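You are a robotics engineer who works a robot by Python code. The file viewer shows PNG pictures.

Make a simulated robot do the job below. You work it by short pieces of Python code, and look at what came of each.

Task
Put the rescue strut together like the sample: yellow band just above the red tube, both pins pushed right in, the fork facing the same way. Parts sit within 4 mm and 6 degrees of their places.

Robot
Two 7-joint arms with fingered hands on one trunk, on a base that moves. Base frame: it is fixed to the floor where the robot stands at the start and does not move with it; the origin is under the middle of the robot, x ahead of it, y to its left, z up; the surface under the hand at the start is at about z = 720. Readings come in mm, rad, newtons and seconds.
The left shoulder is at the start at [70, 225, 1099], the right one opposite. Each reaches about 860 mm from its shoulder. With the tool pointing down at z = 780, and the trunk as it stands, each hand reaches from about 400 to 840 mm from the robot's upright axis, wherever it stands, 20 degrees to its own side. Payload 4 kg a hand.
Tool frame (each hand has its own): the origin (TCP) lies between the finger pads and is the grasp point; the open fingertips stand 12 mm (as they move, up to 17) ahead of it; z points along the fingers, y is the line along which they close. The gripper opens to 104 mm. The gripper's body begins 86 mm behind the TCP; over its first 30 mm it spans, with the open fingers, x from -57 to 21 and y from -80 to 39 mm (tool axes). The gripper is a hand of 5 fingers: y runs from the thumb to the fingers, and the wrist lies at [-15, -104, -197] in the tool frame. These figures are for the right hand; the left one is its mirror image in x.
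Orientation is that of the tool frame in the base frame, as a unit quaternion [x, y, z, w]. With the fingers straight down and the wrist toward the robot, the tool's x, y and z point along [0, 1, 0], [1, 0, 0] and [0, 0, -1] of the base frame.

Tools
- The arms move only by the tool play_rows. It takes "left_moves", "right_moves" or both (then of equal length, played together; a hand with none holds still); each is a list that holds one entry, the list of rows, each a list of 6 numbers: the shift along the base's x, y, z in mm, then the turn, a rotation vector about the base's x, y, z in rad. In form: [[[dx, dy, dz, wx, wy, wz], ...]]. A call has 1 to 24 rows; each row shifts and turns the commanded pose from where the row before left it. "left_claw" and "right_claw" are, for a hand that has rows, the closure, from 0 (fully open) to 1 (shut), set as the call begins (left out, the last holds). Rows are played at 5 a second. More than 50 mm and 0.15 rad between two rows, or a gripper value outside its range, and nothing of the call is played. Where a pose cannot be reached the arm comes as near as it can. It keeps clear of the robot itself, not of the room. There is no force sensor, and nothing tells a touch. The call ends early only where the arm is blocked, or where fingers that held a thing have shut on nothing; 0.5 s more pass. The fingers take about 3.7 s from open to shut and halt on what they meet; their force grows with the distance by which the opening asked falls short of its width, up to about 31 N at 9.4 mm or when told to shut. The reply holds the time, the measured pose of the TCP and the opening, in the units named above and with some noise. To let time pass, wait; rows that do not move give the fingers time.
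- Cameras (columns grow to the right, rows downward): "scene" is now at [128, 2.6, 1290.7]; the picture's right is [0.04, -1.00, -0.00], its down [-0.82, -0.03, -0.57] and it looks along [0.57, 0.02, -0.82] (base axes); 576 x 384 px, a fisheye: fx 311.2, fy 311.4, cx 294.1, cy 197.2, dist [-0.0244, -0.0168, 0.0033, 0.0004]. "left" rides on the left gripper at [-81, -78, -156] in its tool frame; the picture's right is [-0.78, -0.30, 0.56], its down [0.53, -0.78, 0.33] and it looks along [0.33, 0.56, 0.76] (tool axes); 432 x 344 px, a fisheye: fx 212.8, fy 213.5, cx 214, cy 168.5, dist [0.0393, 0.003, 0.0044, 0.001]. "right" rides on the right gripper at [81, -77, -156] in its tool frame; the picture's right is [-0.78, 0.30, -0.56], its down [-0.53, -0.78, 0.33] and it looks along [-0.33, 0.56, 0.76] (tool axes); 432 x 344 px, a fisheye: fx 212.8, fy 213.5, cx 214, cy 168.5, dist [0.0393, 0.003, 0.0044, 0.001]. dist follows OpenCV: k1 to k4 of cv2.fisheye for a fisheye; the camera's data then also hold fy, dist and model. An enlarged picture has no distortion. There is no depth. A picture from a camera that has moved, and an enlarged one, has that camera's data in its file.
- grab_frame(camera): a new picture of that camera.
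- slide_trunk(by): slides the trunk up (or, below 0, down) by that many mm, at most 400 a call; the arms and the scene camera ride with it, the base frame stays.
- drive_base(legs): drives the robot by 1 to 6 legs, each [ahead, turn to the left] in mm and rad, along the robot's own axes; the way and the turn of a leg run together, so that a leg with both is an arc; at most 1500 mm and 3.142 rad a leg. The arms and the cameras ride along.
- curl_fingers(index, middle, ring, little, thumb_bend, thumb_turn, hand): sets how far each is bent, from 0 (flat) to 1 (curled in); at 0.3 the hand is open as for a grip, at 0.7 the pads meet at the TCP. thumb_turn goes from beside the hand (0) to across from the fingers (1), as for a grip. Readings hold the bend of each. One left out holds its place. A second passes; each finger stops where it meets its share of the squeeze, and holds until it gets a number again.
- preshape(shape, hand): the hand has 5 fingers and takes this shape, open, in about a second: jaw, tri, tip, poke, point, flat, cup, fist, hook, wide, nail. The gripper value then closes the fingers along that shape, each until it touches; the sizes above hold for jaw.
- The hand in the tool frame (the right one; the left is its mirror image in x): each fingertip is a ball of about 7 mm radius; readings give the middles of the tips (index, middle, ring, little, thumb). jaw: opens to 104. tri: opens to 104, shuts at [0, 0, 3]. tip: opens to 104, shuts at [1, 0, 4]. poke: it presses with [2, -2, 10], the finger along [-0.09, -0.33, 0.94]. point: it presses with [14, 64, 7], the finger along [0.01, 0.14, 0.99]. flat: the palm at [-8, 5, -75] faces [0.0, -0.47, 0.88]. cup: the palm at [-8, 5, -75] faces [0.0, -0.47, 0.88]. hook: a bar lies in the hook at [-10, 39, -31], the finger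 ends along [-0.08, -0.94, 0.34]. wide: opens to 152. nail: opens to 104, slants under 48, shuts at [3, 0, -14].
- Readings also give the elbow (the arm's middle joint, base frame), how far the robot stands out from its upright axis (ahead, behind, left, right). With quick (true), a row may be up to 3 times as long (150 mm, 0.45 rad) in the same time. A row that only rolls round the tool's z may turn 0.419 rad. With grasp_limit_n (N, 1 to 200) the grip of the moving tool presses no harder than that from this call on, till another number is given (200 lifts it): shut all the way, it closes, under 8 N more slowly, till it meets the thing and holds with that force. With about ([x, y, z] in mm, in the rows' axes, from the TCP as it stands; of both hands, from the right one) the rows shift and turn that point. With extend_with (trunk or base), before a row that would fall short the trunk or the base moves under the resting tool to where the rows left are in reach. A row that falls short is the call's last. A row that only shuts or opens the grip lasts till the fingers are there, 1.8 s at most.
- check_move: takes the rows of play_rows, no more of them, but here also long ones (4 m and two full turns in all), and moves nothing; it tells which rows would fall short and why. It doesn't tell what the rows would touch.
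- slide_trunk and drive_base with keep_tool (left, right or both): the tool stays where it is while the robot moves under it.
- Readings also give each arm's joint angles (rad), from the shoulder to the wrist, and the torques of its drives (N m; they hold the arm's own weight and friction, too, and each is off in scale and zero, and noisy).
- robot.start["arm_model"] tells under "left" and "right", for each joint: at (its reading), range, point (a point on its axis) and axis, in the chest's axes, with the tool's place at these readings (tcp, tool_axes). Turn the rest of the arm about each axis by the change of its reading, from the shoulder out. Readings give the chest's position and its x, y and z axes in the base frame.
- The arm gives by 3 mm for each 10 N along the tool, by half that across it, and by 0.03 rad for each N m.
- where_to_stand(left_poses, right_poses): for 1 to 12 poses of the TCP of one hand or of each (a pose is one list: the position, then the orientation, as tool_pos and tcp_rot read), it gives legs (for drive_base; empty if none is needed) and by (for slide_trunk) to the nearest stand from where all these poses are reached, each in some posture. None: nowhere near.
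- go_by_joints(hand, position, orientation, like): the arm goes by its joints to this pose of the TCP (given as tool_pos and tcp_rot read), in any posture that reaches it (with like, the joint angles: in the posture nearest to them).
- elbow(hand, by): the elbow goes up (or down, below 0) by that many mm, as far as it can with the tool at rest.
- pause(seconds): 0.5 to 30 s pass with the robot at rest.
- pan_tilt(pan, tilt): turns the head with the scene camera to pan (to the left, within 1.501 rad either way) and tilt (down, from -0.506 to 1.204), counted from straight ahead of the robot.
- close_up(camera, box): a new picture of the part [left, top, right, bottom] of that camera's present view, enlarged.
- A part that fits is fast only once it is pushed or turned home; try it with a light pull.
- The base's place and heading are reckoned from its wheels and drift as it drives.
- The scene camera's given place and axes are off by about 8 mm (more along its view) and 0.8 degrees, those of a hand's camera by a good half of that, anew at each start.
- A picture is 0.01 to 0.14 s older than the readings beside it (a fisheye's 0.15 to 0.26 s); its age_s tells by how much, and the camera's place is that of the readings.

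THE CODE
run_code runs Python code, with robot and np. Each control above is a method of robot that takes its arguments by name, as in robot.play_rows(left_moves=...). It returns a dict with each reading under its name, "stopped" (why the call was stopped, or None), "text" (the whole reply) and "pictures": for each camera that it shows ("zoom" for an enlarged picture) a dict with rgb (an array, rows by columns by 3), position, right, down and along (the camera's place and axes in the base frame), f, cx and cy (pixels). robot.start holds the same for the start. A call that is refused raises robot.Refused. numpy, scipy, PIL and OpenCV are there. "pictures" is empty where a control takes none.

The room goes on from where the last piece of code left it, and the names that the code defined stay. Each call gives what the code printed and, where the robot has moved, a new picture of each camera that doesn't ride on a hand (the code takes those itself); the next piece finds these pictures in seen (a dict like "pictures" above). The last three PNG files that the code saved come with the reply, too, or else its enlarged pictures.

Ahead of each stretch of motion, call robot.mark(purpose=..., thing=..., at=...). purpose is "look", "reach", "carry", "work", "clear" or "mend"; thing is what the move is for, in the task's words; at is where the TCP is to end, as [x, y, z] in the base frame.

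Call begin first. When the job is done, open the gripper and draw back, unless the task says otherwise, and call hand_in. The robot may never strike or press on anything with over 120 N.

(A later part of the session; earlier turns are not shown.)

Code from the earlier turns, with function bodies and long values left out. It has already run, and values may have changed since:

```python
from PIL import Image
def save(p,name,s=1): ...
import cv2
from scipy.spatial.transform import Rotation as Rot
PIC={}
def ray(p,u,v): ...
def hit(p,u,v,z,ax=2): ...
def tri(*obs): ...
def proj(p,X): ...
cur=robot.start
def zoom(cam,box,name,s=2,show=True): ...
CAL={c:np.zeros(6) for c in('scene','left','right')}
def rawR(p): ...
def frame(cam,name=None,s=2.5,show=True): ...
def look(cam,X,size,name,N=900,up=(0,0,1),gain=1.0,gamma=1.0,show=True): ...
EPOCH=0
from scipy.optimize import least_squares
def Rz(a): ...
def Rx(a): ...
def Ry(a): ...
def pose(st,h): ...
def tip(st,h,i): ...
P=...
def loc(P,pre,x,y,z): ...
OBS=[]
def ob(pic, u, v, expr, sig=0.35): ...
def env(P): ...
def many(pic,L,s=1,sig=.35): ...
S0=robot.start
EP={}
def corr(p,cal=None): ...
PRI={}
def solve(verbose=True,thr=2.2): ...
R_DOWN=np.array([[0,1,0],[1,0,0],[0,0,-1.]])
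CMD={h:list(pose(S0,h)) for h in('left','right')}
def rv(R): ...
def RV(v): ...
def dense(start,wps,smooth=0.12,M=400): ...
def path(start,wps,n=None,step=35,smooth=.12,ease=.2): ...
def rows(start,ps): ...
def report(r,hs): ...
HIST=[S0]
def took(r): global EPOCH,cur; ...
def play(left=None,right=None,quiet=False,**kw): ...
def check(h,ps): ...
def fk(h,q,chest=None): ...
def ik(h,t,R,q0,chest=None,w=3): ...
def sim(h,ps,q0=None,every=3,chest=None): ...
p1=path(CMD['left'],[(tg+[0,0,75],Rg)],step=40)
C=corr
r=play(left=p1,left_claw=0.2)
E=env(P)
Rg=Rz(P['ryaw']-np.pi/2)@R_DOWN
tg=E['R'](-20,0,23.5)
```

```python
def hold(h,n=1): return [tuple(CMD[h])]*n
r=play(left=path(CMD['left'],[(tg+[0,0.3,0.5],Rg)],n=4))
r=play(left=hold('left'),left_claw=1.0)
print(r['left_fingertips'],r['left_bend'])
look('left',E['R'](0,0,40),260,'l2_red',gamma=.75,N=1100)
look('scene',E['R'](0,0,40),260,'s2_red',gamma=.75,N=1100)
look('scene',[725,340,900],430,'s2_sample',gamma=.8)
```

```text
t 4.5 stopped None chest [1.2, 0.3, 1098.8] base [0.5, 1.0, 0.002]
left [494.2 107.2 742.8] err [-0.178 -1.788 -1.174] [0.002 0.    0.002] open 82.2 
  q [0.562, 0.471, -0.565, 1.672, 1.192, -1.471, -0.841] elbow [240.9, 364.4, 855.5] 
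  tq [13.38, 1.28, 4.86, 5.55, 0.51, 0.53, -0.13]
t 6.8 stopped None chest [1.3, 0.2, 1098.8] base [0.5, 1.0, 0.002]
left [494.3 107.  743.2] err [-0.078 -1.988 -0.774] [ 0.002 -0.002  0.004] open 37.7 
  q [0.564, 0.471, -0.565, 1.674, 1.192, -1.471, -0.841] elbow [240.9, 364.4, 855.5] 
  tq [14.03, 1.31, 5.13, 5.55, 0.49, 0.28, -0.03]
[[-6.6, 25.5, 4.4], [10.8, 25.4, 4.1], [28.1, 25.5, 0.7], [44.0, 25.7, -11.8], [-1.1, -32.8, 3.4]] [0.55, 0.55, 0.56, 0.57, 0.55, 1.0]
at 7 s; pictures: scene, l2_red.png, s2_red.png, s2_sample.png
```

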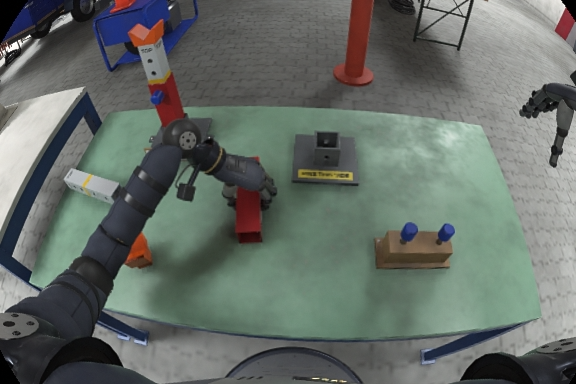

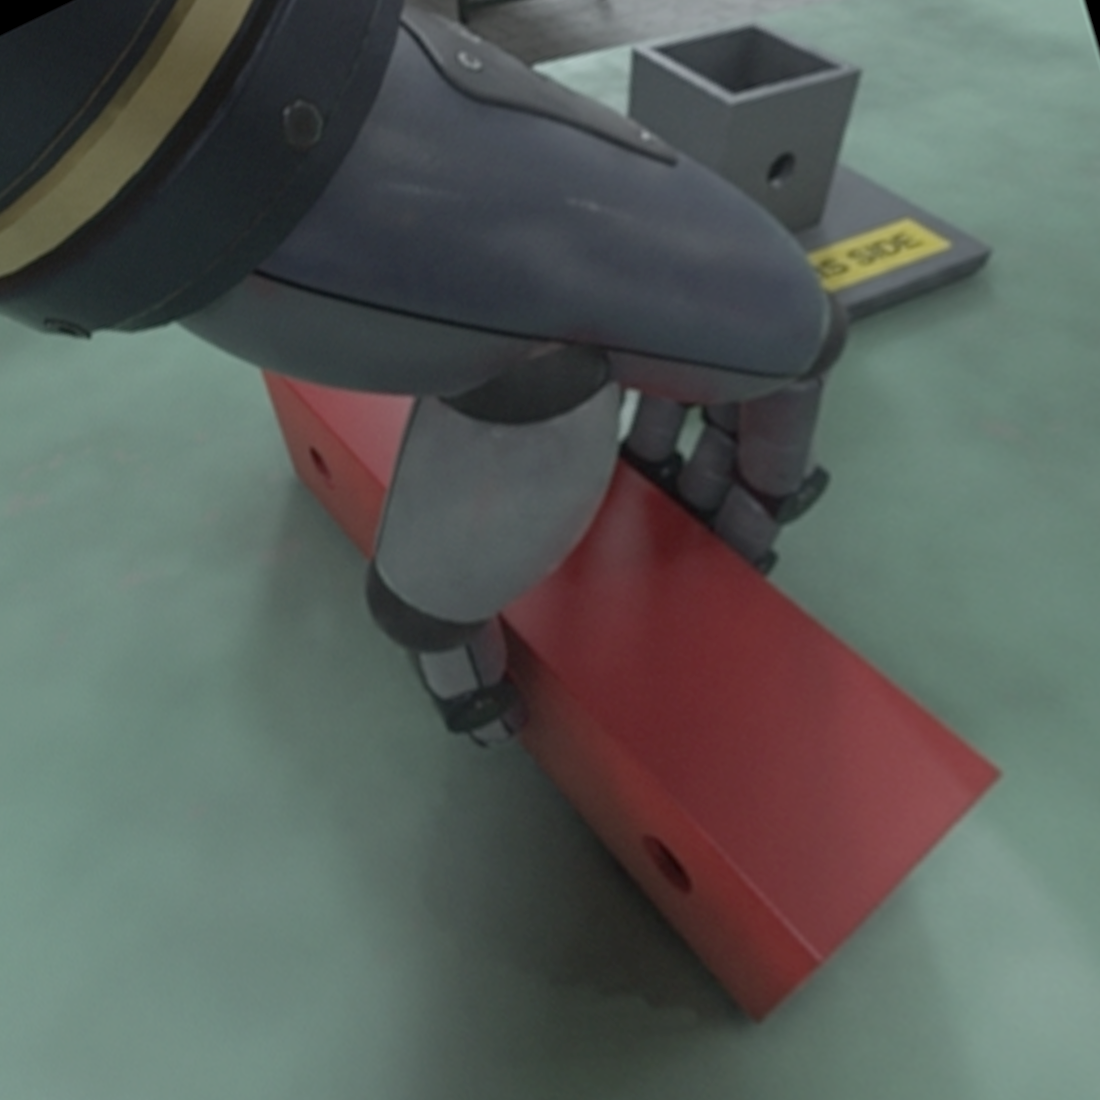

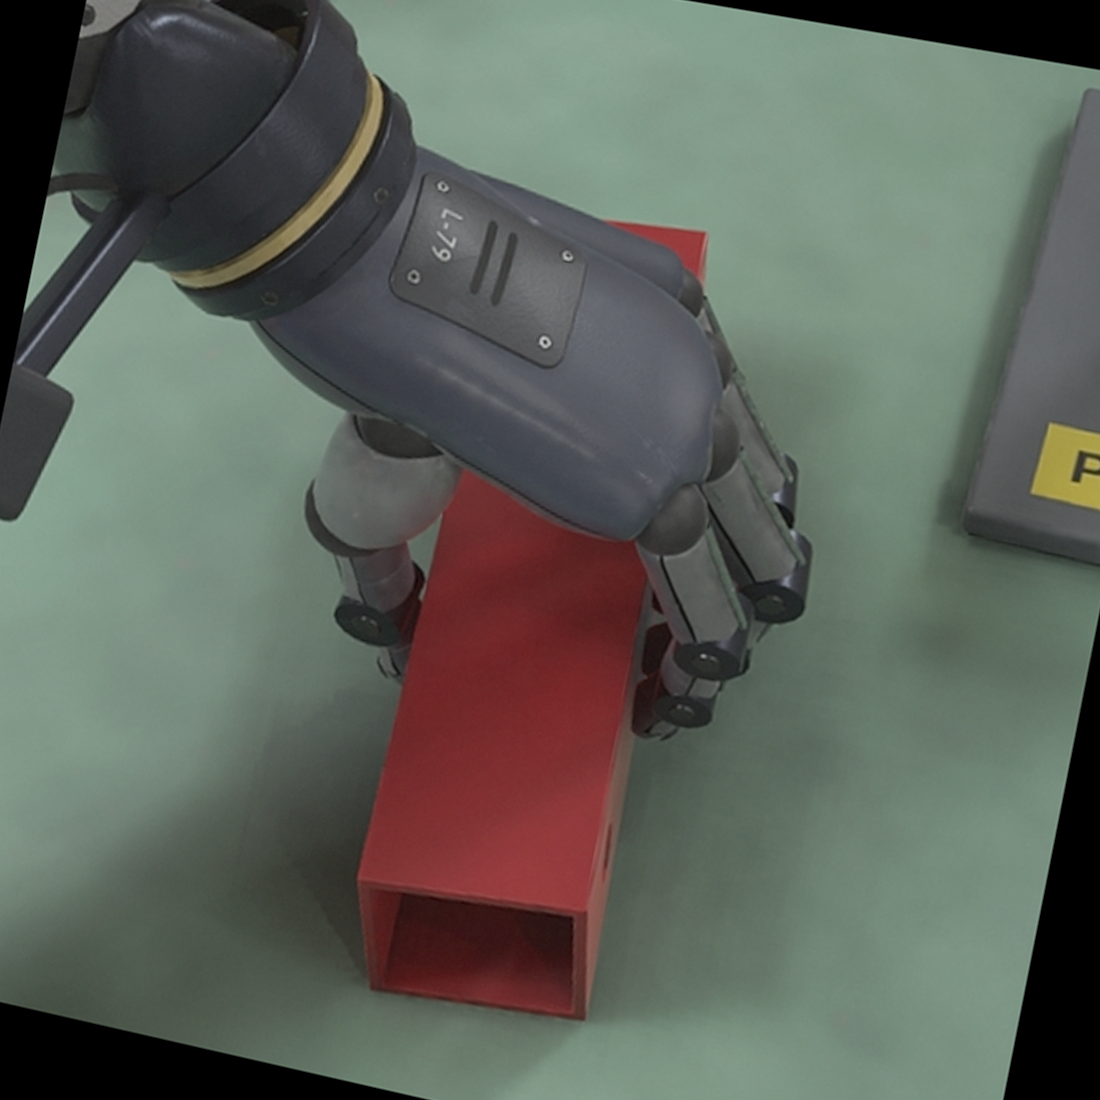

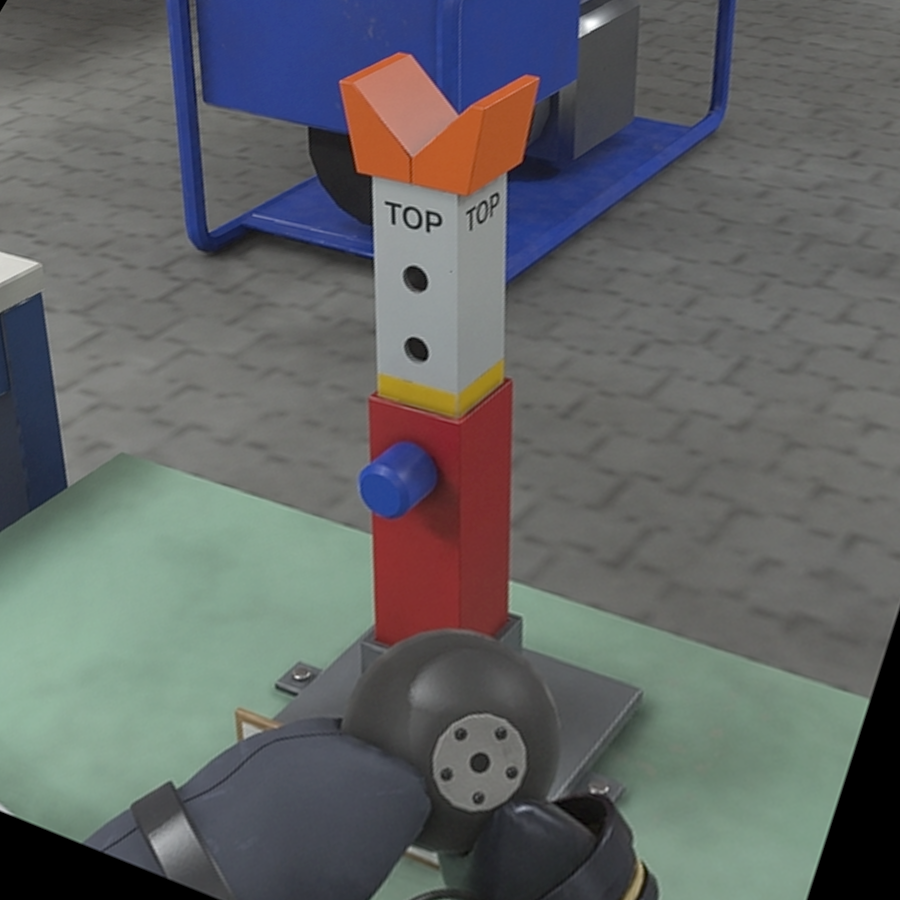

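```python
def fitpose(L,t0,R0,sp=20,sr=.3,show=True):
    rs=[(ray(C(pic),u,v),np.array(X,float)) for pic,u,v,X in L]
    def f(x):
        R=RV(x[3:])@R0; out=[]
        for (o,d),X in rs:
            w=t0+x[:3]+R@X-o; out.append((w-d*(w@d))/.3)
        return np.r_[np.concatenate(out),x[:3]/sp,x[3:]/sr]
    s=least_squares(f,np.zeros(6),x_scale='jac')
    sd=np.sqrt(np.diag(np.linalg.inv(s.jac.T@s.jac)))
    if show: print('res mm',np.round(np.linalg.norm(s.fun[:-6].reshape(-1,3),axis=1)*.3,2),'sd',sd)
    return t0+s.x[:3],RV(s.x[3:])@R0
w=24.8
# red frame: origin at lower (far) end, z up the tube, x = hole axis (to fingers), y = toward the hand
Rr0=Rz(P['ryaw'])@np.array([[0,0,-1],[-1,0,0],[0,1,0.]]); tr0=E['R'](99.8,0,w); print(np.linalg.det(Rr0))
LR=199.6
tr,Rr=fitpose([('l2_red',1002,773,(w,w,LR)),('l2_red',822,962,(-w,w,LR)),('l2_red',759,1023,(-w,-w,LR)),('l2_red',667,864,(-w,0,LR-29.8)),('l2_red',320,463,(-w,0,29.7)),
 ('s2_red',358,879,(-w,w,LR)),('s2_red',588,909,(w,w,LR)),('s2_red',586,1020,(w,-w,LR)),('s2_red',370,989,(-w,-w,LR)),('s2_red',707,232,(w,w,0))],tr0,Rr0)
print(tr-tr0,rv(Rr@Rr0.T))
t,R=pose(cur,'left'); G=(R.T@(tr-t),R.T@Rr); print(G)
look('left',E['B'](-20,0,45),130,'l2_base',gamma=.75)
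look('scene',E['I'](100,0,25),220,'s2_inner',gamma=.9,N=1100)
```

```text
0.9999999999999999
res mm [1.74 1.38 1.74 1.33 2.37 1.94 1.32 1.23 1.68 2.28] sd [0.136 0.242 0.346 0.004 0.002 0.001]
[0.828 4.032 1.349] [ 0.021 -0.008  0.039]
(array([121.222,  -5.174,  -2.66 ]), array([[ 0.035, -0.007, -0.999],
       [ 0.999,  0.018,  0.035],
       [ 0.018, -1.   ,  0.008]]))
at 7 s; pictures: l2_base.png, s2_inner.png
```

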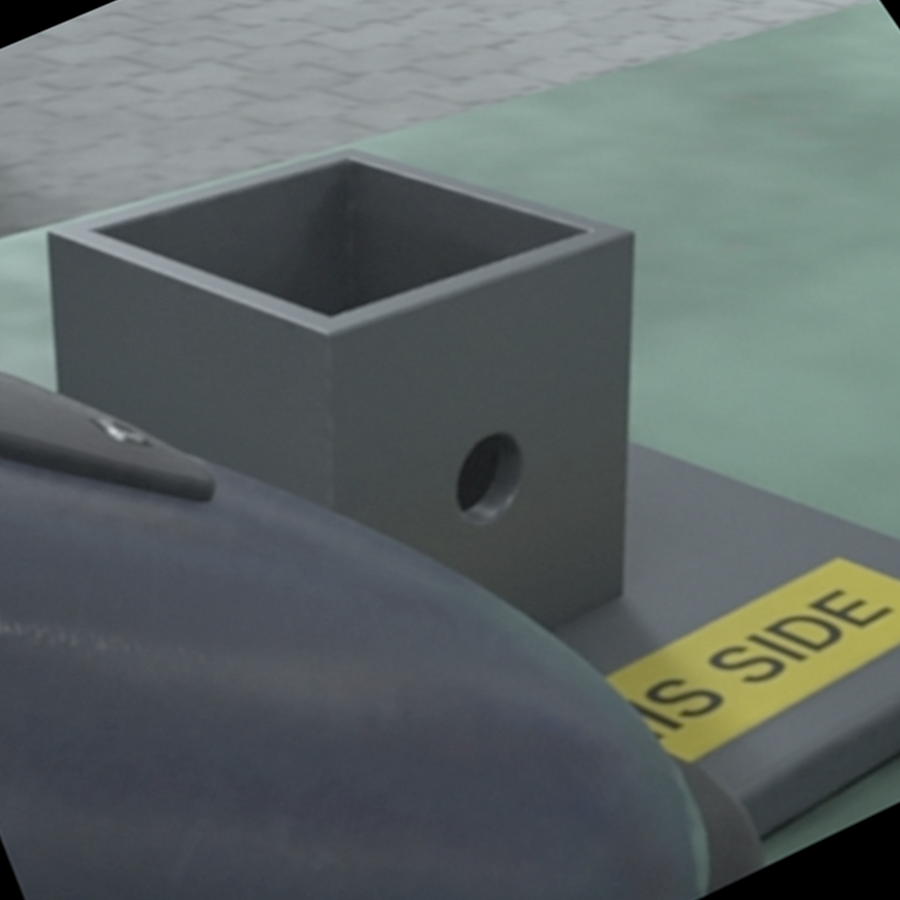

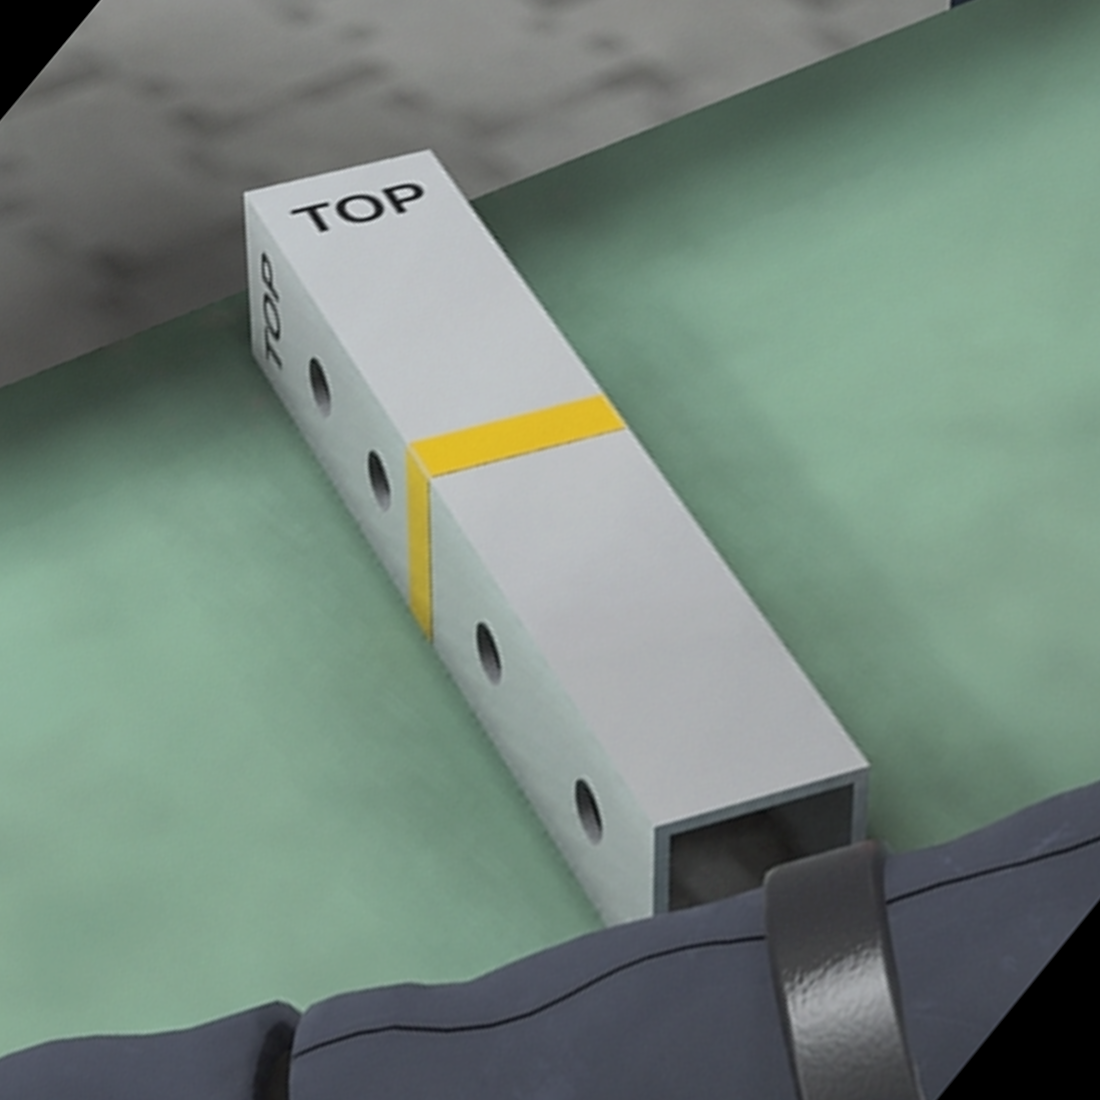

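```python
for n in ['l0_lh','l1_red','l1_pins','l2_red','l2_base']:
    p=PIC[n]; t,R=pose(p['st'],'left'); print(n,R.T@(p['position']-t),rv(R.T@p['R0'])*1000)
for n in ['s0_lh','s1_lh','s2_red','s2_inner']:
    p=PIC[n]; print(n,p['position'],rv(p['R0']@PIC['s0_lh']['R0'].T)*1000)
def resid(pic,L):
    E=env(P)
    for u,v,e in L:
        X=eval(e,E); o,d=ray(C(pic),u,v); w_=X-o; print(pic,e,-(w_-d*(w_@d)))
L1=[(94,232,'B(si,si,sh)'),(349,159,'B(si,-si,sh)'),(591,232,'B(-si,-si,sh)'),(331,318,'B(-si,si,sh)'),(48,233,'B(so,so,sh)'),(329,333,'B(-so,so,sh)'),(635,233,'B(-so,-so,sh)'),(622,596,'B(-so,-so,ph)'),(489.5,478.5,'B(-so,0,hh)'),(838,557,'B(lx1,-ly,ph)')]
L2=[(243,191,'I(il,iw,2*iw)'),(431,149,'I(il,-iw,2*iw)'),(654,827,'I(0,iw,2*iw)'),(870,765,'I(0,-iw,2*iw)'),(430,478,'I(ib0,iw,2*iw)'),(626,427,'I(ib0,-iw,2*iw)'),(408,443,'I(ib1,iw,2*iw)'),(603,394,'I(ib1,-iw,2*iw)'),(320,387,'I(ih3,iw,iw)'),(379.5,480.5,'I(ih2,iw,iw)'),(489,653,'I(ih1,iw,iw)'),(588.5,811.5,'I(ih0,iw,iw)'),(252,355,'I(il,iw,0)')]
L3=[(1050,423,'B(lx1,ly,ph)'),(1031,494,'B(lx0,ly,ph)')]
resid('l2_base',L1);resid('s2_inner',L2);resid('s2_red',L3)
```

```text
l0_lh [ -83.1    -78.443 -156.579] [ -673.8   -674.66 -2507.6 ]
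l1_red [ -82.193  -78.332 -155.723] [ -672.333  -673.173 -2505.434]
l1_pins [ -82.193  -78.332 -155.723] [ -672.333  -673.173 -2505.434]
l2_red [ -79.7    -75.9   -156.822] [ -671.871  -672.075 -2505.32 ]
l2_base [ -79.7    -75.9   -156.822] [ -671.871  -672.075 -2505.32 ]
s0_lh [ 128.     2.6 1290.7] [0. 0. 0.]
s1_lh [ 127.9    2.6 1290.8] [-0.027 -0.041  0.041]
s2_red [ 128.1    2.5 1290.8] [ 0.048  0.141 -0.   ]
s2_inner [ 128.1    2.5 1290.8] [ 0.048  0.141 -0.   ]
l2_base B(si,si,sh) [1.1   0.489 1.742]
l2_base B(si,-si,sh) [1.55  0.856 1.753]
l2_base B(-si,-si,sh) [1.638 0.702 1.578]
l2_base B(-si,si,sh) [1.586 0.687 1.84 ]
l2_base B(so,so,sh) [1.162 0.672 1.628]
l2_base B(-so,so,sh) [1.669 0.592 2.143]
l2_base B(-so,-so,sh) [1.697 0.776 1.421]
l2_base B(-so,-so,ph) [2.009 0.778 1.326]
l2_base B(-so,0,hh) [1.758 0.622 1.643]
l2_base B(lx1,-ly,ph) [2.533 0.904 1.371]
s2_inner I(il,iw,2*iw) [-0.268  0.259  0.118]
s2_inner I(il,-iw,2*iw) [ 0.219 -0.2   -0.06 ]
s2_inner I(0,iw,2*iw) [-0.577 -0.195 -0.561]
s2_inner I(0,-iw,2*iw) [-0.244 -0.329 -0.462]
s2_inner I(ib0,iw,2*iw) [-0.062 -0.63  -0.713]
s2_inner I(ib0,-iw,2*iw) [-0.395 -0.34  -0.672]
s2_inner I(ib1,iw,2*iw) [-0.031 -0.202 -0.241]
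s2_inner I(ib1,-iw,2*iw) [-0.366 -0.068 -0.369]
s2_inner I(ih3,iw,iw) [-0.127 -0.524 -0.684]
s2_inner I(ih2,iw,iw) [-0.163 -0.373 -0.515]
s2_inner I(ih1,iw,iw) [-0.2   -0.457 -0.58 ]
s2_inner I(ih0,iw,iw) [-0.422 -0.242 -0.495]
s2_inner I(il,iw,0) [-0.417 -0.176 -0.505]
s2_red B(lx1,ly,ph) [-0.27  -0.225 -0.234]
s2_red B(lx0,ly,ph) [-0.442 -0.211 -0.362]
at 7 s; pictures: none, as the robot has not moved
```

```python
for s in HIST: print(s['right_tool_pos'],s['right_tcp_rot'], 'FK-left err',fk('left',s['left_joint angles'],s['chest position'])[0]-s['left_tool_pos'])
print(PIC['r0_rh']['position'],frame('right')['position'],frame('right')['position'],frame('left')['position'])
t,R=pose(S0,'right');print(R.T@(PIC['r0_rh']['position']-t))
many('l2_base',L1);many('s2_inner',L2);many('s2_red',L3)
import copy
bak=copy.deepcopy((P,CAL,EP))
solve(False); print({k:v for k,v in EP.items()})
for n,p in PIC.items():
    if p['cam']!='scene':
        st=p['st'] if 'st' in p and 'left_tool_pos' in p['st'] else S0
        p['st']=st; p['pos_rep']=p['position'].copy(); t,R=pose(st,p['cam'])
        p['position']=t+R@({'left':[-81,-78,-156],'right':[81,-77,-156]}[p['cam']])
solve(); print({k:v for k,v in EP.items()})
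```

```text
[453.3, -408.5, 1043.9] [0.707, 0.707, 0.0, 0.0] FK-left err [ 0.281  0.264 -0.04 ]
[453.4, -408.6, 1043.7] [0.707, 0.707, 0.0, 0.0] FK-left err [ 0.49   1.499 -0.203]
[453.5, -408.5, 1043.7] [0.707, 0.707, 0.0, 0.0] FK-left err [ 1.595 -0.27  -0.588]
[453.6, -408.7, 1043.6] [0.707, 0.707, 0.0, 0.0] FK-left err [ 2.161 -0.532  0.368]
[ 375.5 -326.1 1199. ] [ 375.7 -326.4 1198.8] [ 375.7 -326.4 1198.8] [407.8 175.1 900. ]
[  82.4  -77.8 -155.1]
rms 0.6792889840646537
{('left', 0): array([-0.066,  0.103,  0.092, -0.001,  0.   ,  0.   ]), ('right', 0): array([ 0.012,  0.001,  0.008, -0.   , -0.   , -0.   ]), ('scene', 0): array([ 0.005, -0.036,  0.004,  0.   , -0.   , -0.   ]), ('left', 1): array([-0.481,  0.043, -0.165, -0.   , -0.003, -0.   ]), ('scene', 1): array([ 0.026,  0.099,  0.009, -0.001,  0.   , -0.   ]), ('left', 3): array([ 0.542, -0.171,  0.051,  0.001,  0.002,  0.   ]), ('scene', 3): array([-0.013, -0.067, -0.027,  0.   , -0.   ,  0.   ])}
rms 0.6682004515896962
tz=720.0±0.7, bx=654.9±0.5, by=-61.3±0.3, byaw=-0.018, so=30.3±0.1, si=25.7±0.1, sh=71.6±0.4, ph=12.3±0.4, lx0=-70.3±0.2, lx1=-46.3±0.2, ly=65.2±0.1, hh=41.7±0.4, rx=514.2±0.4, ry=110.5±0.3, ryaw=0.086, rw=24.8±0.1, rl=99.8±0.2, rh0=29.8±0.3, rh1=29.6±0.3, ix=511.1±0.7, iy=456.8±0.7, iyaw=1.331, iw=21.4±0.1, il=218.8±0.7, ib0=111.0±0.4, ib1=122.6±0.4, ih0=30.0±0.4, ih1=80.0±0.5, ih2=139.6±0.5, ih3=174.7±0.6, hx=396.3±0.5, hy=-248.5±0.5, hyaw=-0.018, ha=24.8±0.1, hb=70.1±0.2, hz=57.2±0.6, k0x=397.1±0.5, k0y=-208.0±0.6, k1x=395.6±0.6, k1y=-288.0±0.6, kz=111.8±0.6, sbx=724.6±1.7, sby=252.3±1.4, sbz=727.8±2.5
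scene [  5.829  -1.789 -13.414] [11.621 -2.62  -4.477]
left [-4.278 -2.928 -4.411] [-3.792 -6.982  1.417]
right [-0.334  0.196  1.238] [-1.027 -6.25  -1.268]
('l_inner', 99.0, 238.0, 'I(il,iw,2*iw)') [0.938 1.226]
{('left', 0): array([ 0.158, -0.008, -0.056, -0.001,  0.001,  0.   ]), ('right', 0): array([-0.003,  0.002,  0.007, -0.   , -0.   , -0.   ]), ('scene', 0): array([ 0.001, -0.028, -0.01 ,  0.   , -0.   , -0.   ]), ('left', 1): array([-0.258,  0.224, -0.023, -0.001, -0.001, -0.   ]), ('scene', 1): array([ 0.052,  0.076,  0.013, -0.001,  0.   , -0.   ]), ('left', 3): array([ 0.05 , -0.247,  0.057,  0.001,  0.   ,  0.   ]), ('scene', 3): array([-0.035, -0.054, -0.017,  0.   , -0.   ,  0.   ])}
at 7 s; pictures: none, as the robot has not moved
```

```python
CAMOFF={'left':np.array([-81,-78,-156.]),'right':np.array([81,-77,-156.])}
SEPOCH=0
def fixp(p,cam):
    p['cam']=cam;p['st']=cur
    if cam!='scene':
        p['pos_rep']=np.array(p['position']);t,R=pose(cur,cam);p['position']=t+R@CAMOFF[cam];p['epoch']=HEP[cam]
    else: p['epoch']=SEPOCH
    return p
HEP={'left':EPOCH,'right':0}
def took(r):
    global cur,EPOCH
    EPOCH+=1
    for h in HEP:
        if np.linalg.norm(np.array(r[h+'_tool_pos'])-cur[h+'_tool_pos'])>0.7 or np.linalg.norm(rv(pose(r,h)[1]@pose(cur,h)[1].T))>.004: HEP[h]=EPOCH
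    cur=r;HIST.append(r)
def frame(cam,name=None,s=2.5,show=True):
    p=fixp(robot.grab_frame(camera=cam)['pictures'][cam],cam)
    if name:
        PIC[name]=p
        if show: save(p,name+'.png',s)
    return p
def look(cam,X,size,name,N=900,up=(0,0,1),gain=1.0,gamma=.75,show=True):
    p=frame(cam); pc=corr(p)
    X=np.array(X,float); d=X-pc['position']; D=np.linalg.norm(d); d/=D
    r=np.cross(d,up); r/=np.linalg.norm(r); dn=np.cross(d,r)
    f=N*D/size
    pts=np.array([X+a*size/2*r+b*size/2*dn for a in(-1,0,1) for b in(-1,0,1) if (a==0 or b==0)]+[X+a*size*.42*r+b*size*.42*dn for a in(-1,1) for b in(-1,1)])
    uv=proj(pc,pts); H,W=p['rgb'].shape[:2]
    box=[max(0,uv[:,0].min()),max(0,uv[:,1].min()),min(W,uv[:,0].max()),min(H,uv[:,1].max())]
    try: z=fixp(robot.close_up(camera=cam,box=[int(round(b)) for b in box])['pictures']['zoom'],cam)
    except robot.Refused as e: print('no view',name,box); return
    zc=corr(z)
    uu,vv=np.meshgrid(np.arange(N),np.arange(N))
    dirs=((uu-N/2)/f)[...,None]*r+((vv-N/2)/f)[...,None]*dn+d
    m=proj(zc,dirs.reshape(-1,3)+zc['position']).reshape(N,N,2).astype('float32')
    img=cv2.remap(z['rgb'].astype('uint8'),m[...,0],m[...,1],cv2.INTER_CUBIC)
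    Dm=rawR(zc)@rawR(z).T
    q=dict(rgb=img,position=np.array(z['position']),right=Dm.T@r,down=Dm.T@dn,along=Dm.T@d,f=f,cx=N/2,cy=N/2,cam=cam,R0=rawR(z),zf=z['f'],st=cur,epoch=z['epoch'],pos_rep=z.get('pos_rep'))
    PIC[name]=q
    if show: Image.fromarray(np.clip(255*(img/255.*gain)**gamma,0,255).astype('uint8')).save(name+'.png')
    return q
for p in PIC.values():
    if p['cam']=='scene': p['epoch']=0
def solve(verbose=True,thr=2.2):
    keys=list(P); cams=list(CAL); eps=sorted({(PIC[o[0]]['cam'],PIC[o[0]]['epoch']) for o in OBS})
    x0=np.r_[[P[k] for k in keys],np.concatenate([CAL[c] for c in cams]),np.concatenate([EP.get(e,np.zeros(6)) for e in eps])]
    n=len(keys); pre=[]
    for pic,u,v,e,c,s in OBS:
        p=PIC[pic]; corr(p); o,d=ray(p,u,v); dc=p['R0'].T@d
        a=np.cross(dc,[0,1,0]);a/=np.linalg.norm(a);b=np.cross(dc,a)
        pre.append((o,p['R0'],np.array([a,b]),eps.index((p['cam'],p['epoch']))))
    O=np.array([q[0] for q in pre]);R0=np.array([q[1] for q in pre]);AB=np.array([q[2] for q in pre]);EI=np.array([q[3] for q in pre]);SG=np.array([o[5] for o in OBS])
    CI=[cams.index(e[0]) for e in eps]; cache={}
    def res(x):
        key=x[:n].tobytes()
        if key not in cache:
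            E=env(dict(zip(keys,x[:n]))); cache[key]=np.array([eval(o[4],E) if o[4] else o[3] for o in OBS])
        X=cache[key]
        cal=x[n:n+18].reshape(3,6); ep=x[n+18:].reshape(-1,6); tot=cal[CI]+ep
        Rm=Rot.from_rotvec(tot[:,3:]).as_matrix()
        Xc=np.einsum('nji,nj->ni',R0,X-O)-tot[EI,:3]; Xc=np.einsum('nji,nj->ni',Rm[EI],Xc)
        r=np.einsum('nij,nj->ni',AB,Xc)/SG[:,None]
        pr=[cal[0]/[5,5,8,.009,.009,.009],cal[1]/[3,3,4,.006,.006,.006],cal[2]/[3,3,4,.006,.006,.006],(ep/[.6,.6,.6,.0015,.0015,.0015]).ravel(),(x[:n]-x0[:n])/300,[(x[keys.index(k)]-m)/s for k,(m,s) in PRI.items()]]
        return np.concatenate([r.ravel()]+pr)
    s=least_squares(res,x0,x_scale='jac',loss='soft_l1',f_scale=2)
    x=s.x; P.update(zip(keys,x[:n])); 
    for i,c in enumerate(cams): CAL[c]=x[n+6*i:n+6*i+6]
    for i,e in enumerate(eps): EP[e]=x[n+18+6*i:n+24+6*i]
    sd=np.sqrt(np.diag(np.linalg.pinv(s.jac.T@s.jac,rcond=1e-16)))
    r=s.fun[:2*len(OBS)].reshape(-1,2)
    print('rms',np.sqrt((r**2).mean()))
    if verbose:
        print(', '.join(f'{k}={P[k]:.3f}' if 'yaw' in k else f'{k}={P[k]:.1f}' for i,k in enumerate(keys)))
        for c in cams: print(c,CAL[c][:3],CAL[c][3:]*1000)
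    for o,rr in zip(OBS,r):
        if np.linalg.norm(rr)>thr: print(o[:4],rr*o[5])
solve();E=env(P)
tr,Rr=fitpose([('l2_red',1002,773,(w,w,LR)),('l2_red',822,962,(-w,w,LR)),('l2_red',759,1023,(-w,-w,LR)),('l2_red',667,864,(-w,0,LR-29.8)),('l2_red',320,463,(-w,0,29.7)),
 ('s2_red',358,879,(-w,w,LR)),('s2_red',588,909,(w,w,LR)),('s2_red',586,1020,(w,-w,LR)),('s2_red',370,989,(-w,-w,LR)),('s2_red',707,232,(w,w,0))],tr0,Rr0)
t,R=pose(cur,'left'); G=(R.T@(tr-t),R.T@Rr); print(G)
def toolfor(G,to,Ro):
    R=Ro@G[1].T; return (np.array(to)-R@G[0],R)
RB=Rz(P['byaw'])
T1=toolfor(G,E['B'](0,0,P['sh']+15),RB); T1h=toolfor(G,E['B'](-12,20,P['sh']+32),RB)
p2=path(CMD['left'],[(CMD['left'][0]+[0,0,55],CMD['left'][1]),T1h,T1],n=24,smooth=.14)
cor=np.array([(a*w,b*w,c) for a in(-1,1) for b in(-1,1) for c in(0,LR)])
for t,R in p2[::2]+p2[-1:]:
    X=t+(R@(G[0][:,None]+G[1]@cor.T)).T; print((t+R@G[0]).round(),X[:,2].min().round())
check('left',p2)
```

```text
rms 0.6703271450377098
tz=719.8, bx=654.8, by=-61.4, byaw=-0.017, so=30.3, si=25.7, sh=71.7, ph=12.4, lx0=-70.3, lx1=-46.3, ly=65.2, hh=41.8, rx=514.1, ry=110.4, ryaw=0.087, rw=24.8, rl=99.8, rh0=29.8, rh1=29.6, ix=510.8, iy=456.6, iyaw=1.332, iw=21.4, il=218.8, ib0=111.0, ib1=122.6, ih0=30.0, ih1=80.0, ih2=139.6, ih3=174.7, hx=396.4, hy=-248.7, hyaw=-0.018, ha=24.8, hb=70.1, hz=57.4, k0x=397.1, k0y=-208.2, k1x=395.6, k1y=-288.2, kz=112.0, sbx=724.3, sby=252.2, sbz=727.7
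scene [  6.121  -1.71  -13.339] [11.695 -2.989 -4.828]
left [-4.173 -3.041 -4.24 ] [-3.775 -6.909  0.873]
right [-0.337  0.245  1.302] [-0.801 -5.885 -1.534]
res mm [0.44 0.38 0.52 0.69 1.02 0.18 0.65 0.51 0.39 0.87] sd [0.136 0.242 0.345 0.004 0.002 0.001]
(array([119.119,  -5.946,  -2.787]), array([[ 0.035, -0.002, -0.999],
       [ 0.999,  0.002,  0.035],
       [ 0.001, -1.   ,  0.002]]))
[613. 125. 755.] 730.0
[614. 125. 785.] 760.0
[624. 123. 800.] 773.0
[634. 117. 798.] 769.0
[640. 107. 795.] 767.0
[644.  93. 792.] 766.0
[645.  75. 792.] 769.0
[645.  53. 794.] 775.0
[644.  27. 799.] 785.0
[643.  -2. 808.] 800.0
[645. -34. 815.] 813.0
[653. -56. 809.] 808.0
[655. -61. 807.] 807.0
every row is in reach
left fingertips at the last pose, as now bent (base frame): [[680.0, -68.0, 933.0], [681.0, -69.0, 916.0], [682.0, -65.0, 899.0], [682.0, -53.0, 884.0], [623.0, -67.0, 926.0]]
at 7 s; pictures: scene
```

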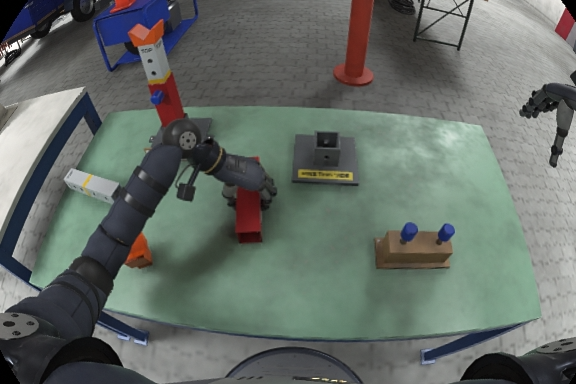

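```python
T1=toolfor(G,E['B'](0,0,P['sh']+13),RB); T1h=toolfor(G,E['B'](-15,30,P['sh']+38),RB)
p2=path(CMD['left'],[(CMD['left'][0]+[0,0,70],CMD['left'][1]),T1h,T1],n=24,smooth=.14)
robot.mark(purpose='carry',thing='red tube',at=[float(x) for x in T1[0]-[0,0,72]])
r=play(left=p2); print(r['left_fingertips'])
look('scene',E['B'](0,0,170),260,'s3_a',N=1100)
look('right',E['B'](0,0,170),280,'r3_a',N=1100)
look('left',E['B'](0,0,190),300,'l3_a',N=1100)
```

```text
t 12.2 stopped None chest [1.6, 0.2, 1099.0] base [0.5, 1.0, 0.002]
left [655.6 -63.1 922.5] err [-0.99   0.862 -1.327] [-0.001 -0.001 -0.   ] open 34.9 
  q [0.637, 0.155, -0.52, 1.321, 1.597, -0.517, 0.44] elbow [276.0, 265.4, 844.7] 
  tq [17.9, -2.05, 4.37, 8.36, 0.76, 0.89, -0.02]
[[-6.5, 25.6, 3.9], [10.8, 25.4, 4.1], [27.5, 25.6, 1.0], [44.0, 25.7, -11.8], [1.6, -33.0, 2.8]]
at 12 s; pictures: scene, s3_a.png, r3_a.png, l3_a.png
```

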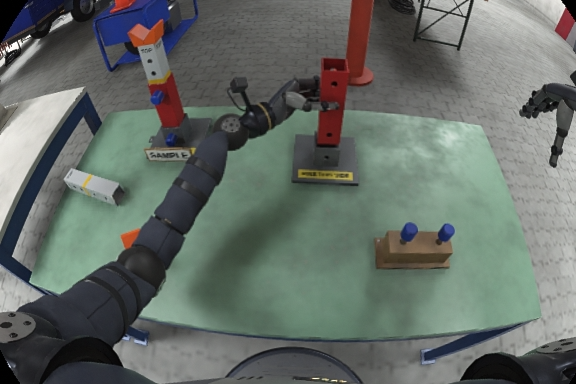

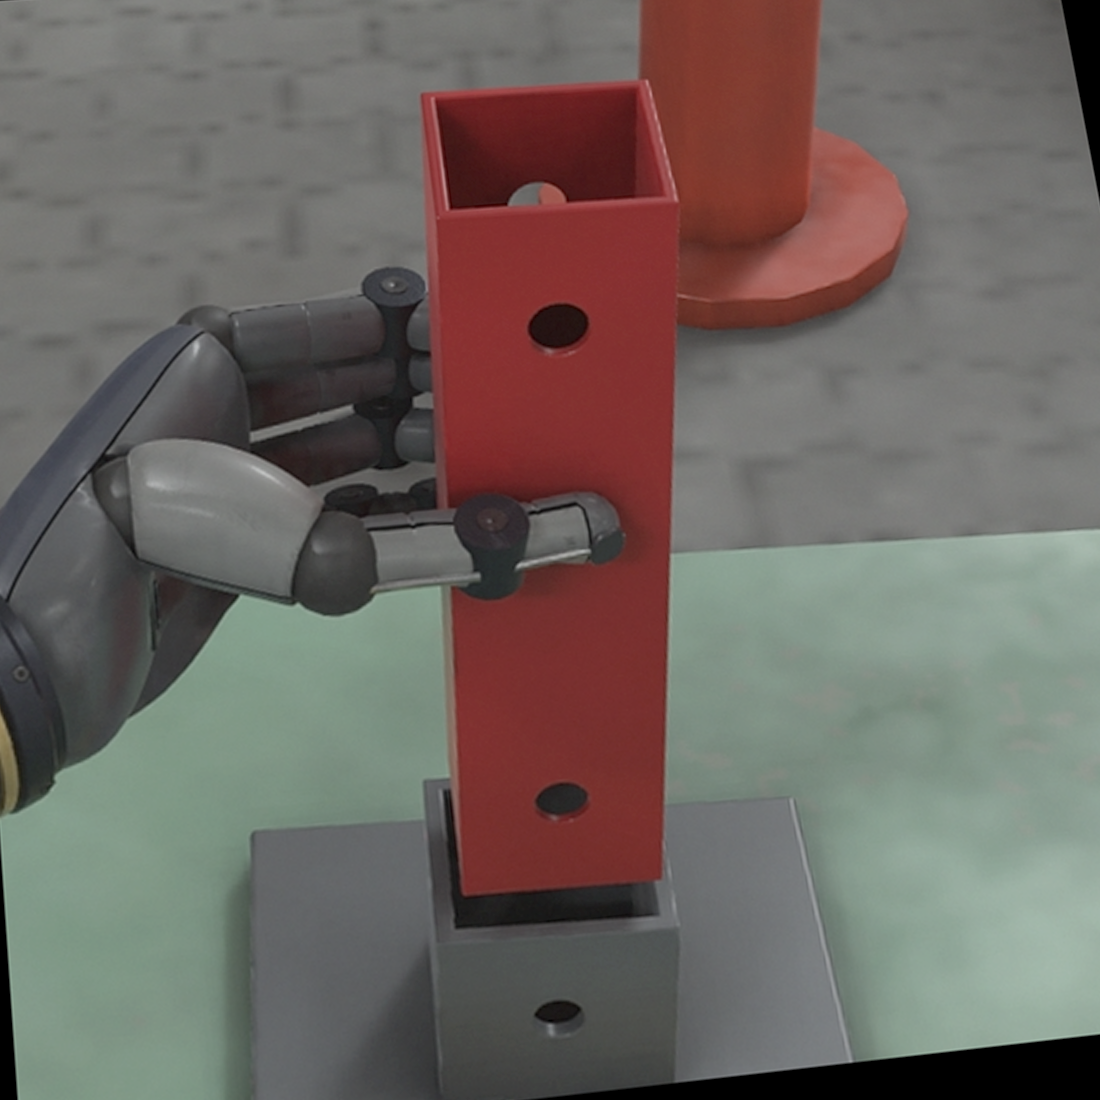

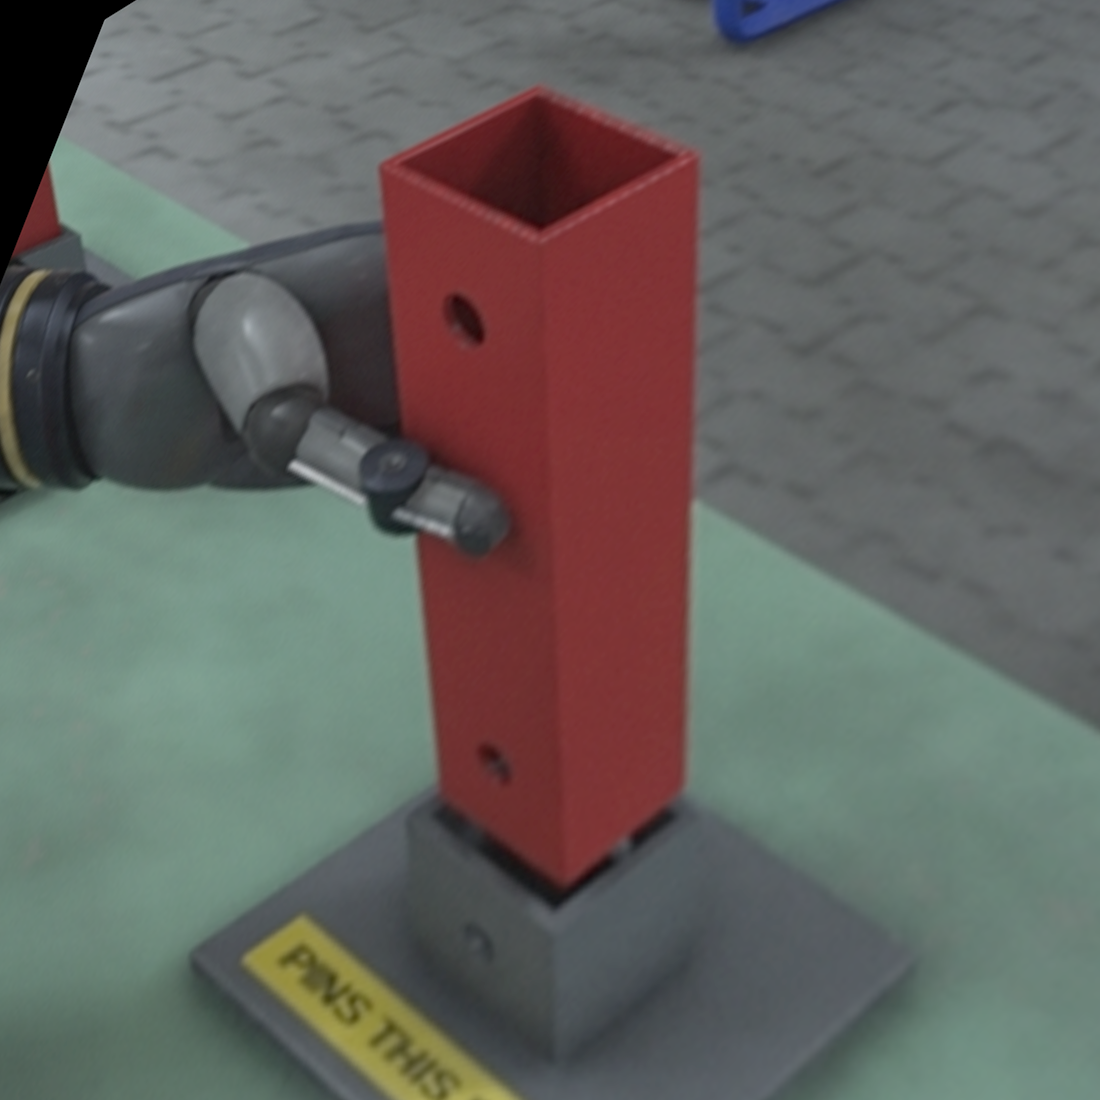

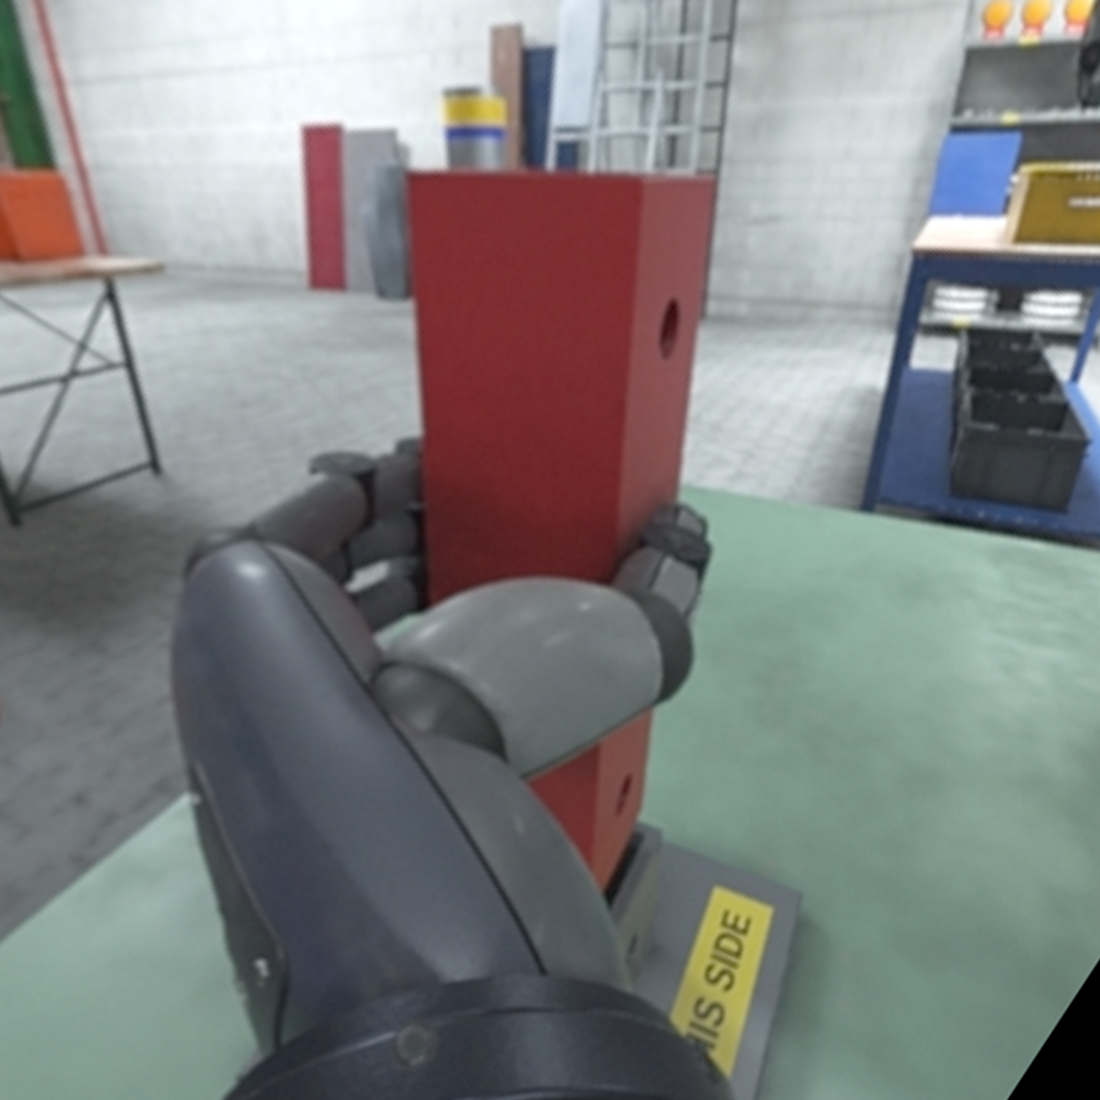

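```python
look('scene',E['B'](-15,0,78),100,'s3_b')
look('right',E['B'](-10,-10,78),110,'r3_b')
look('left',E['B'](-28,0,75),90,'l3_b')
```

```text
at 12 s; pictures: s3_b.png, r3_b.png, l3_b.png
```

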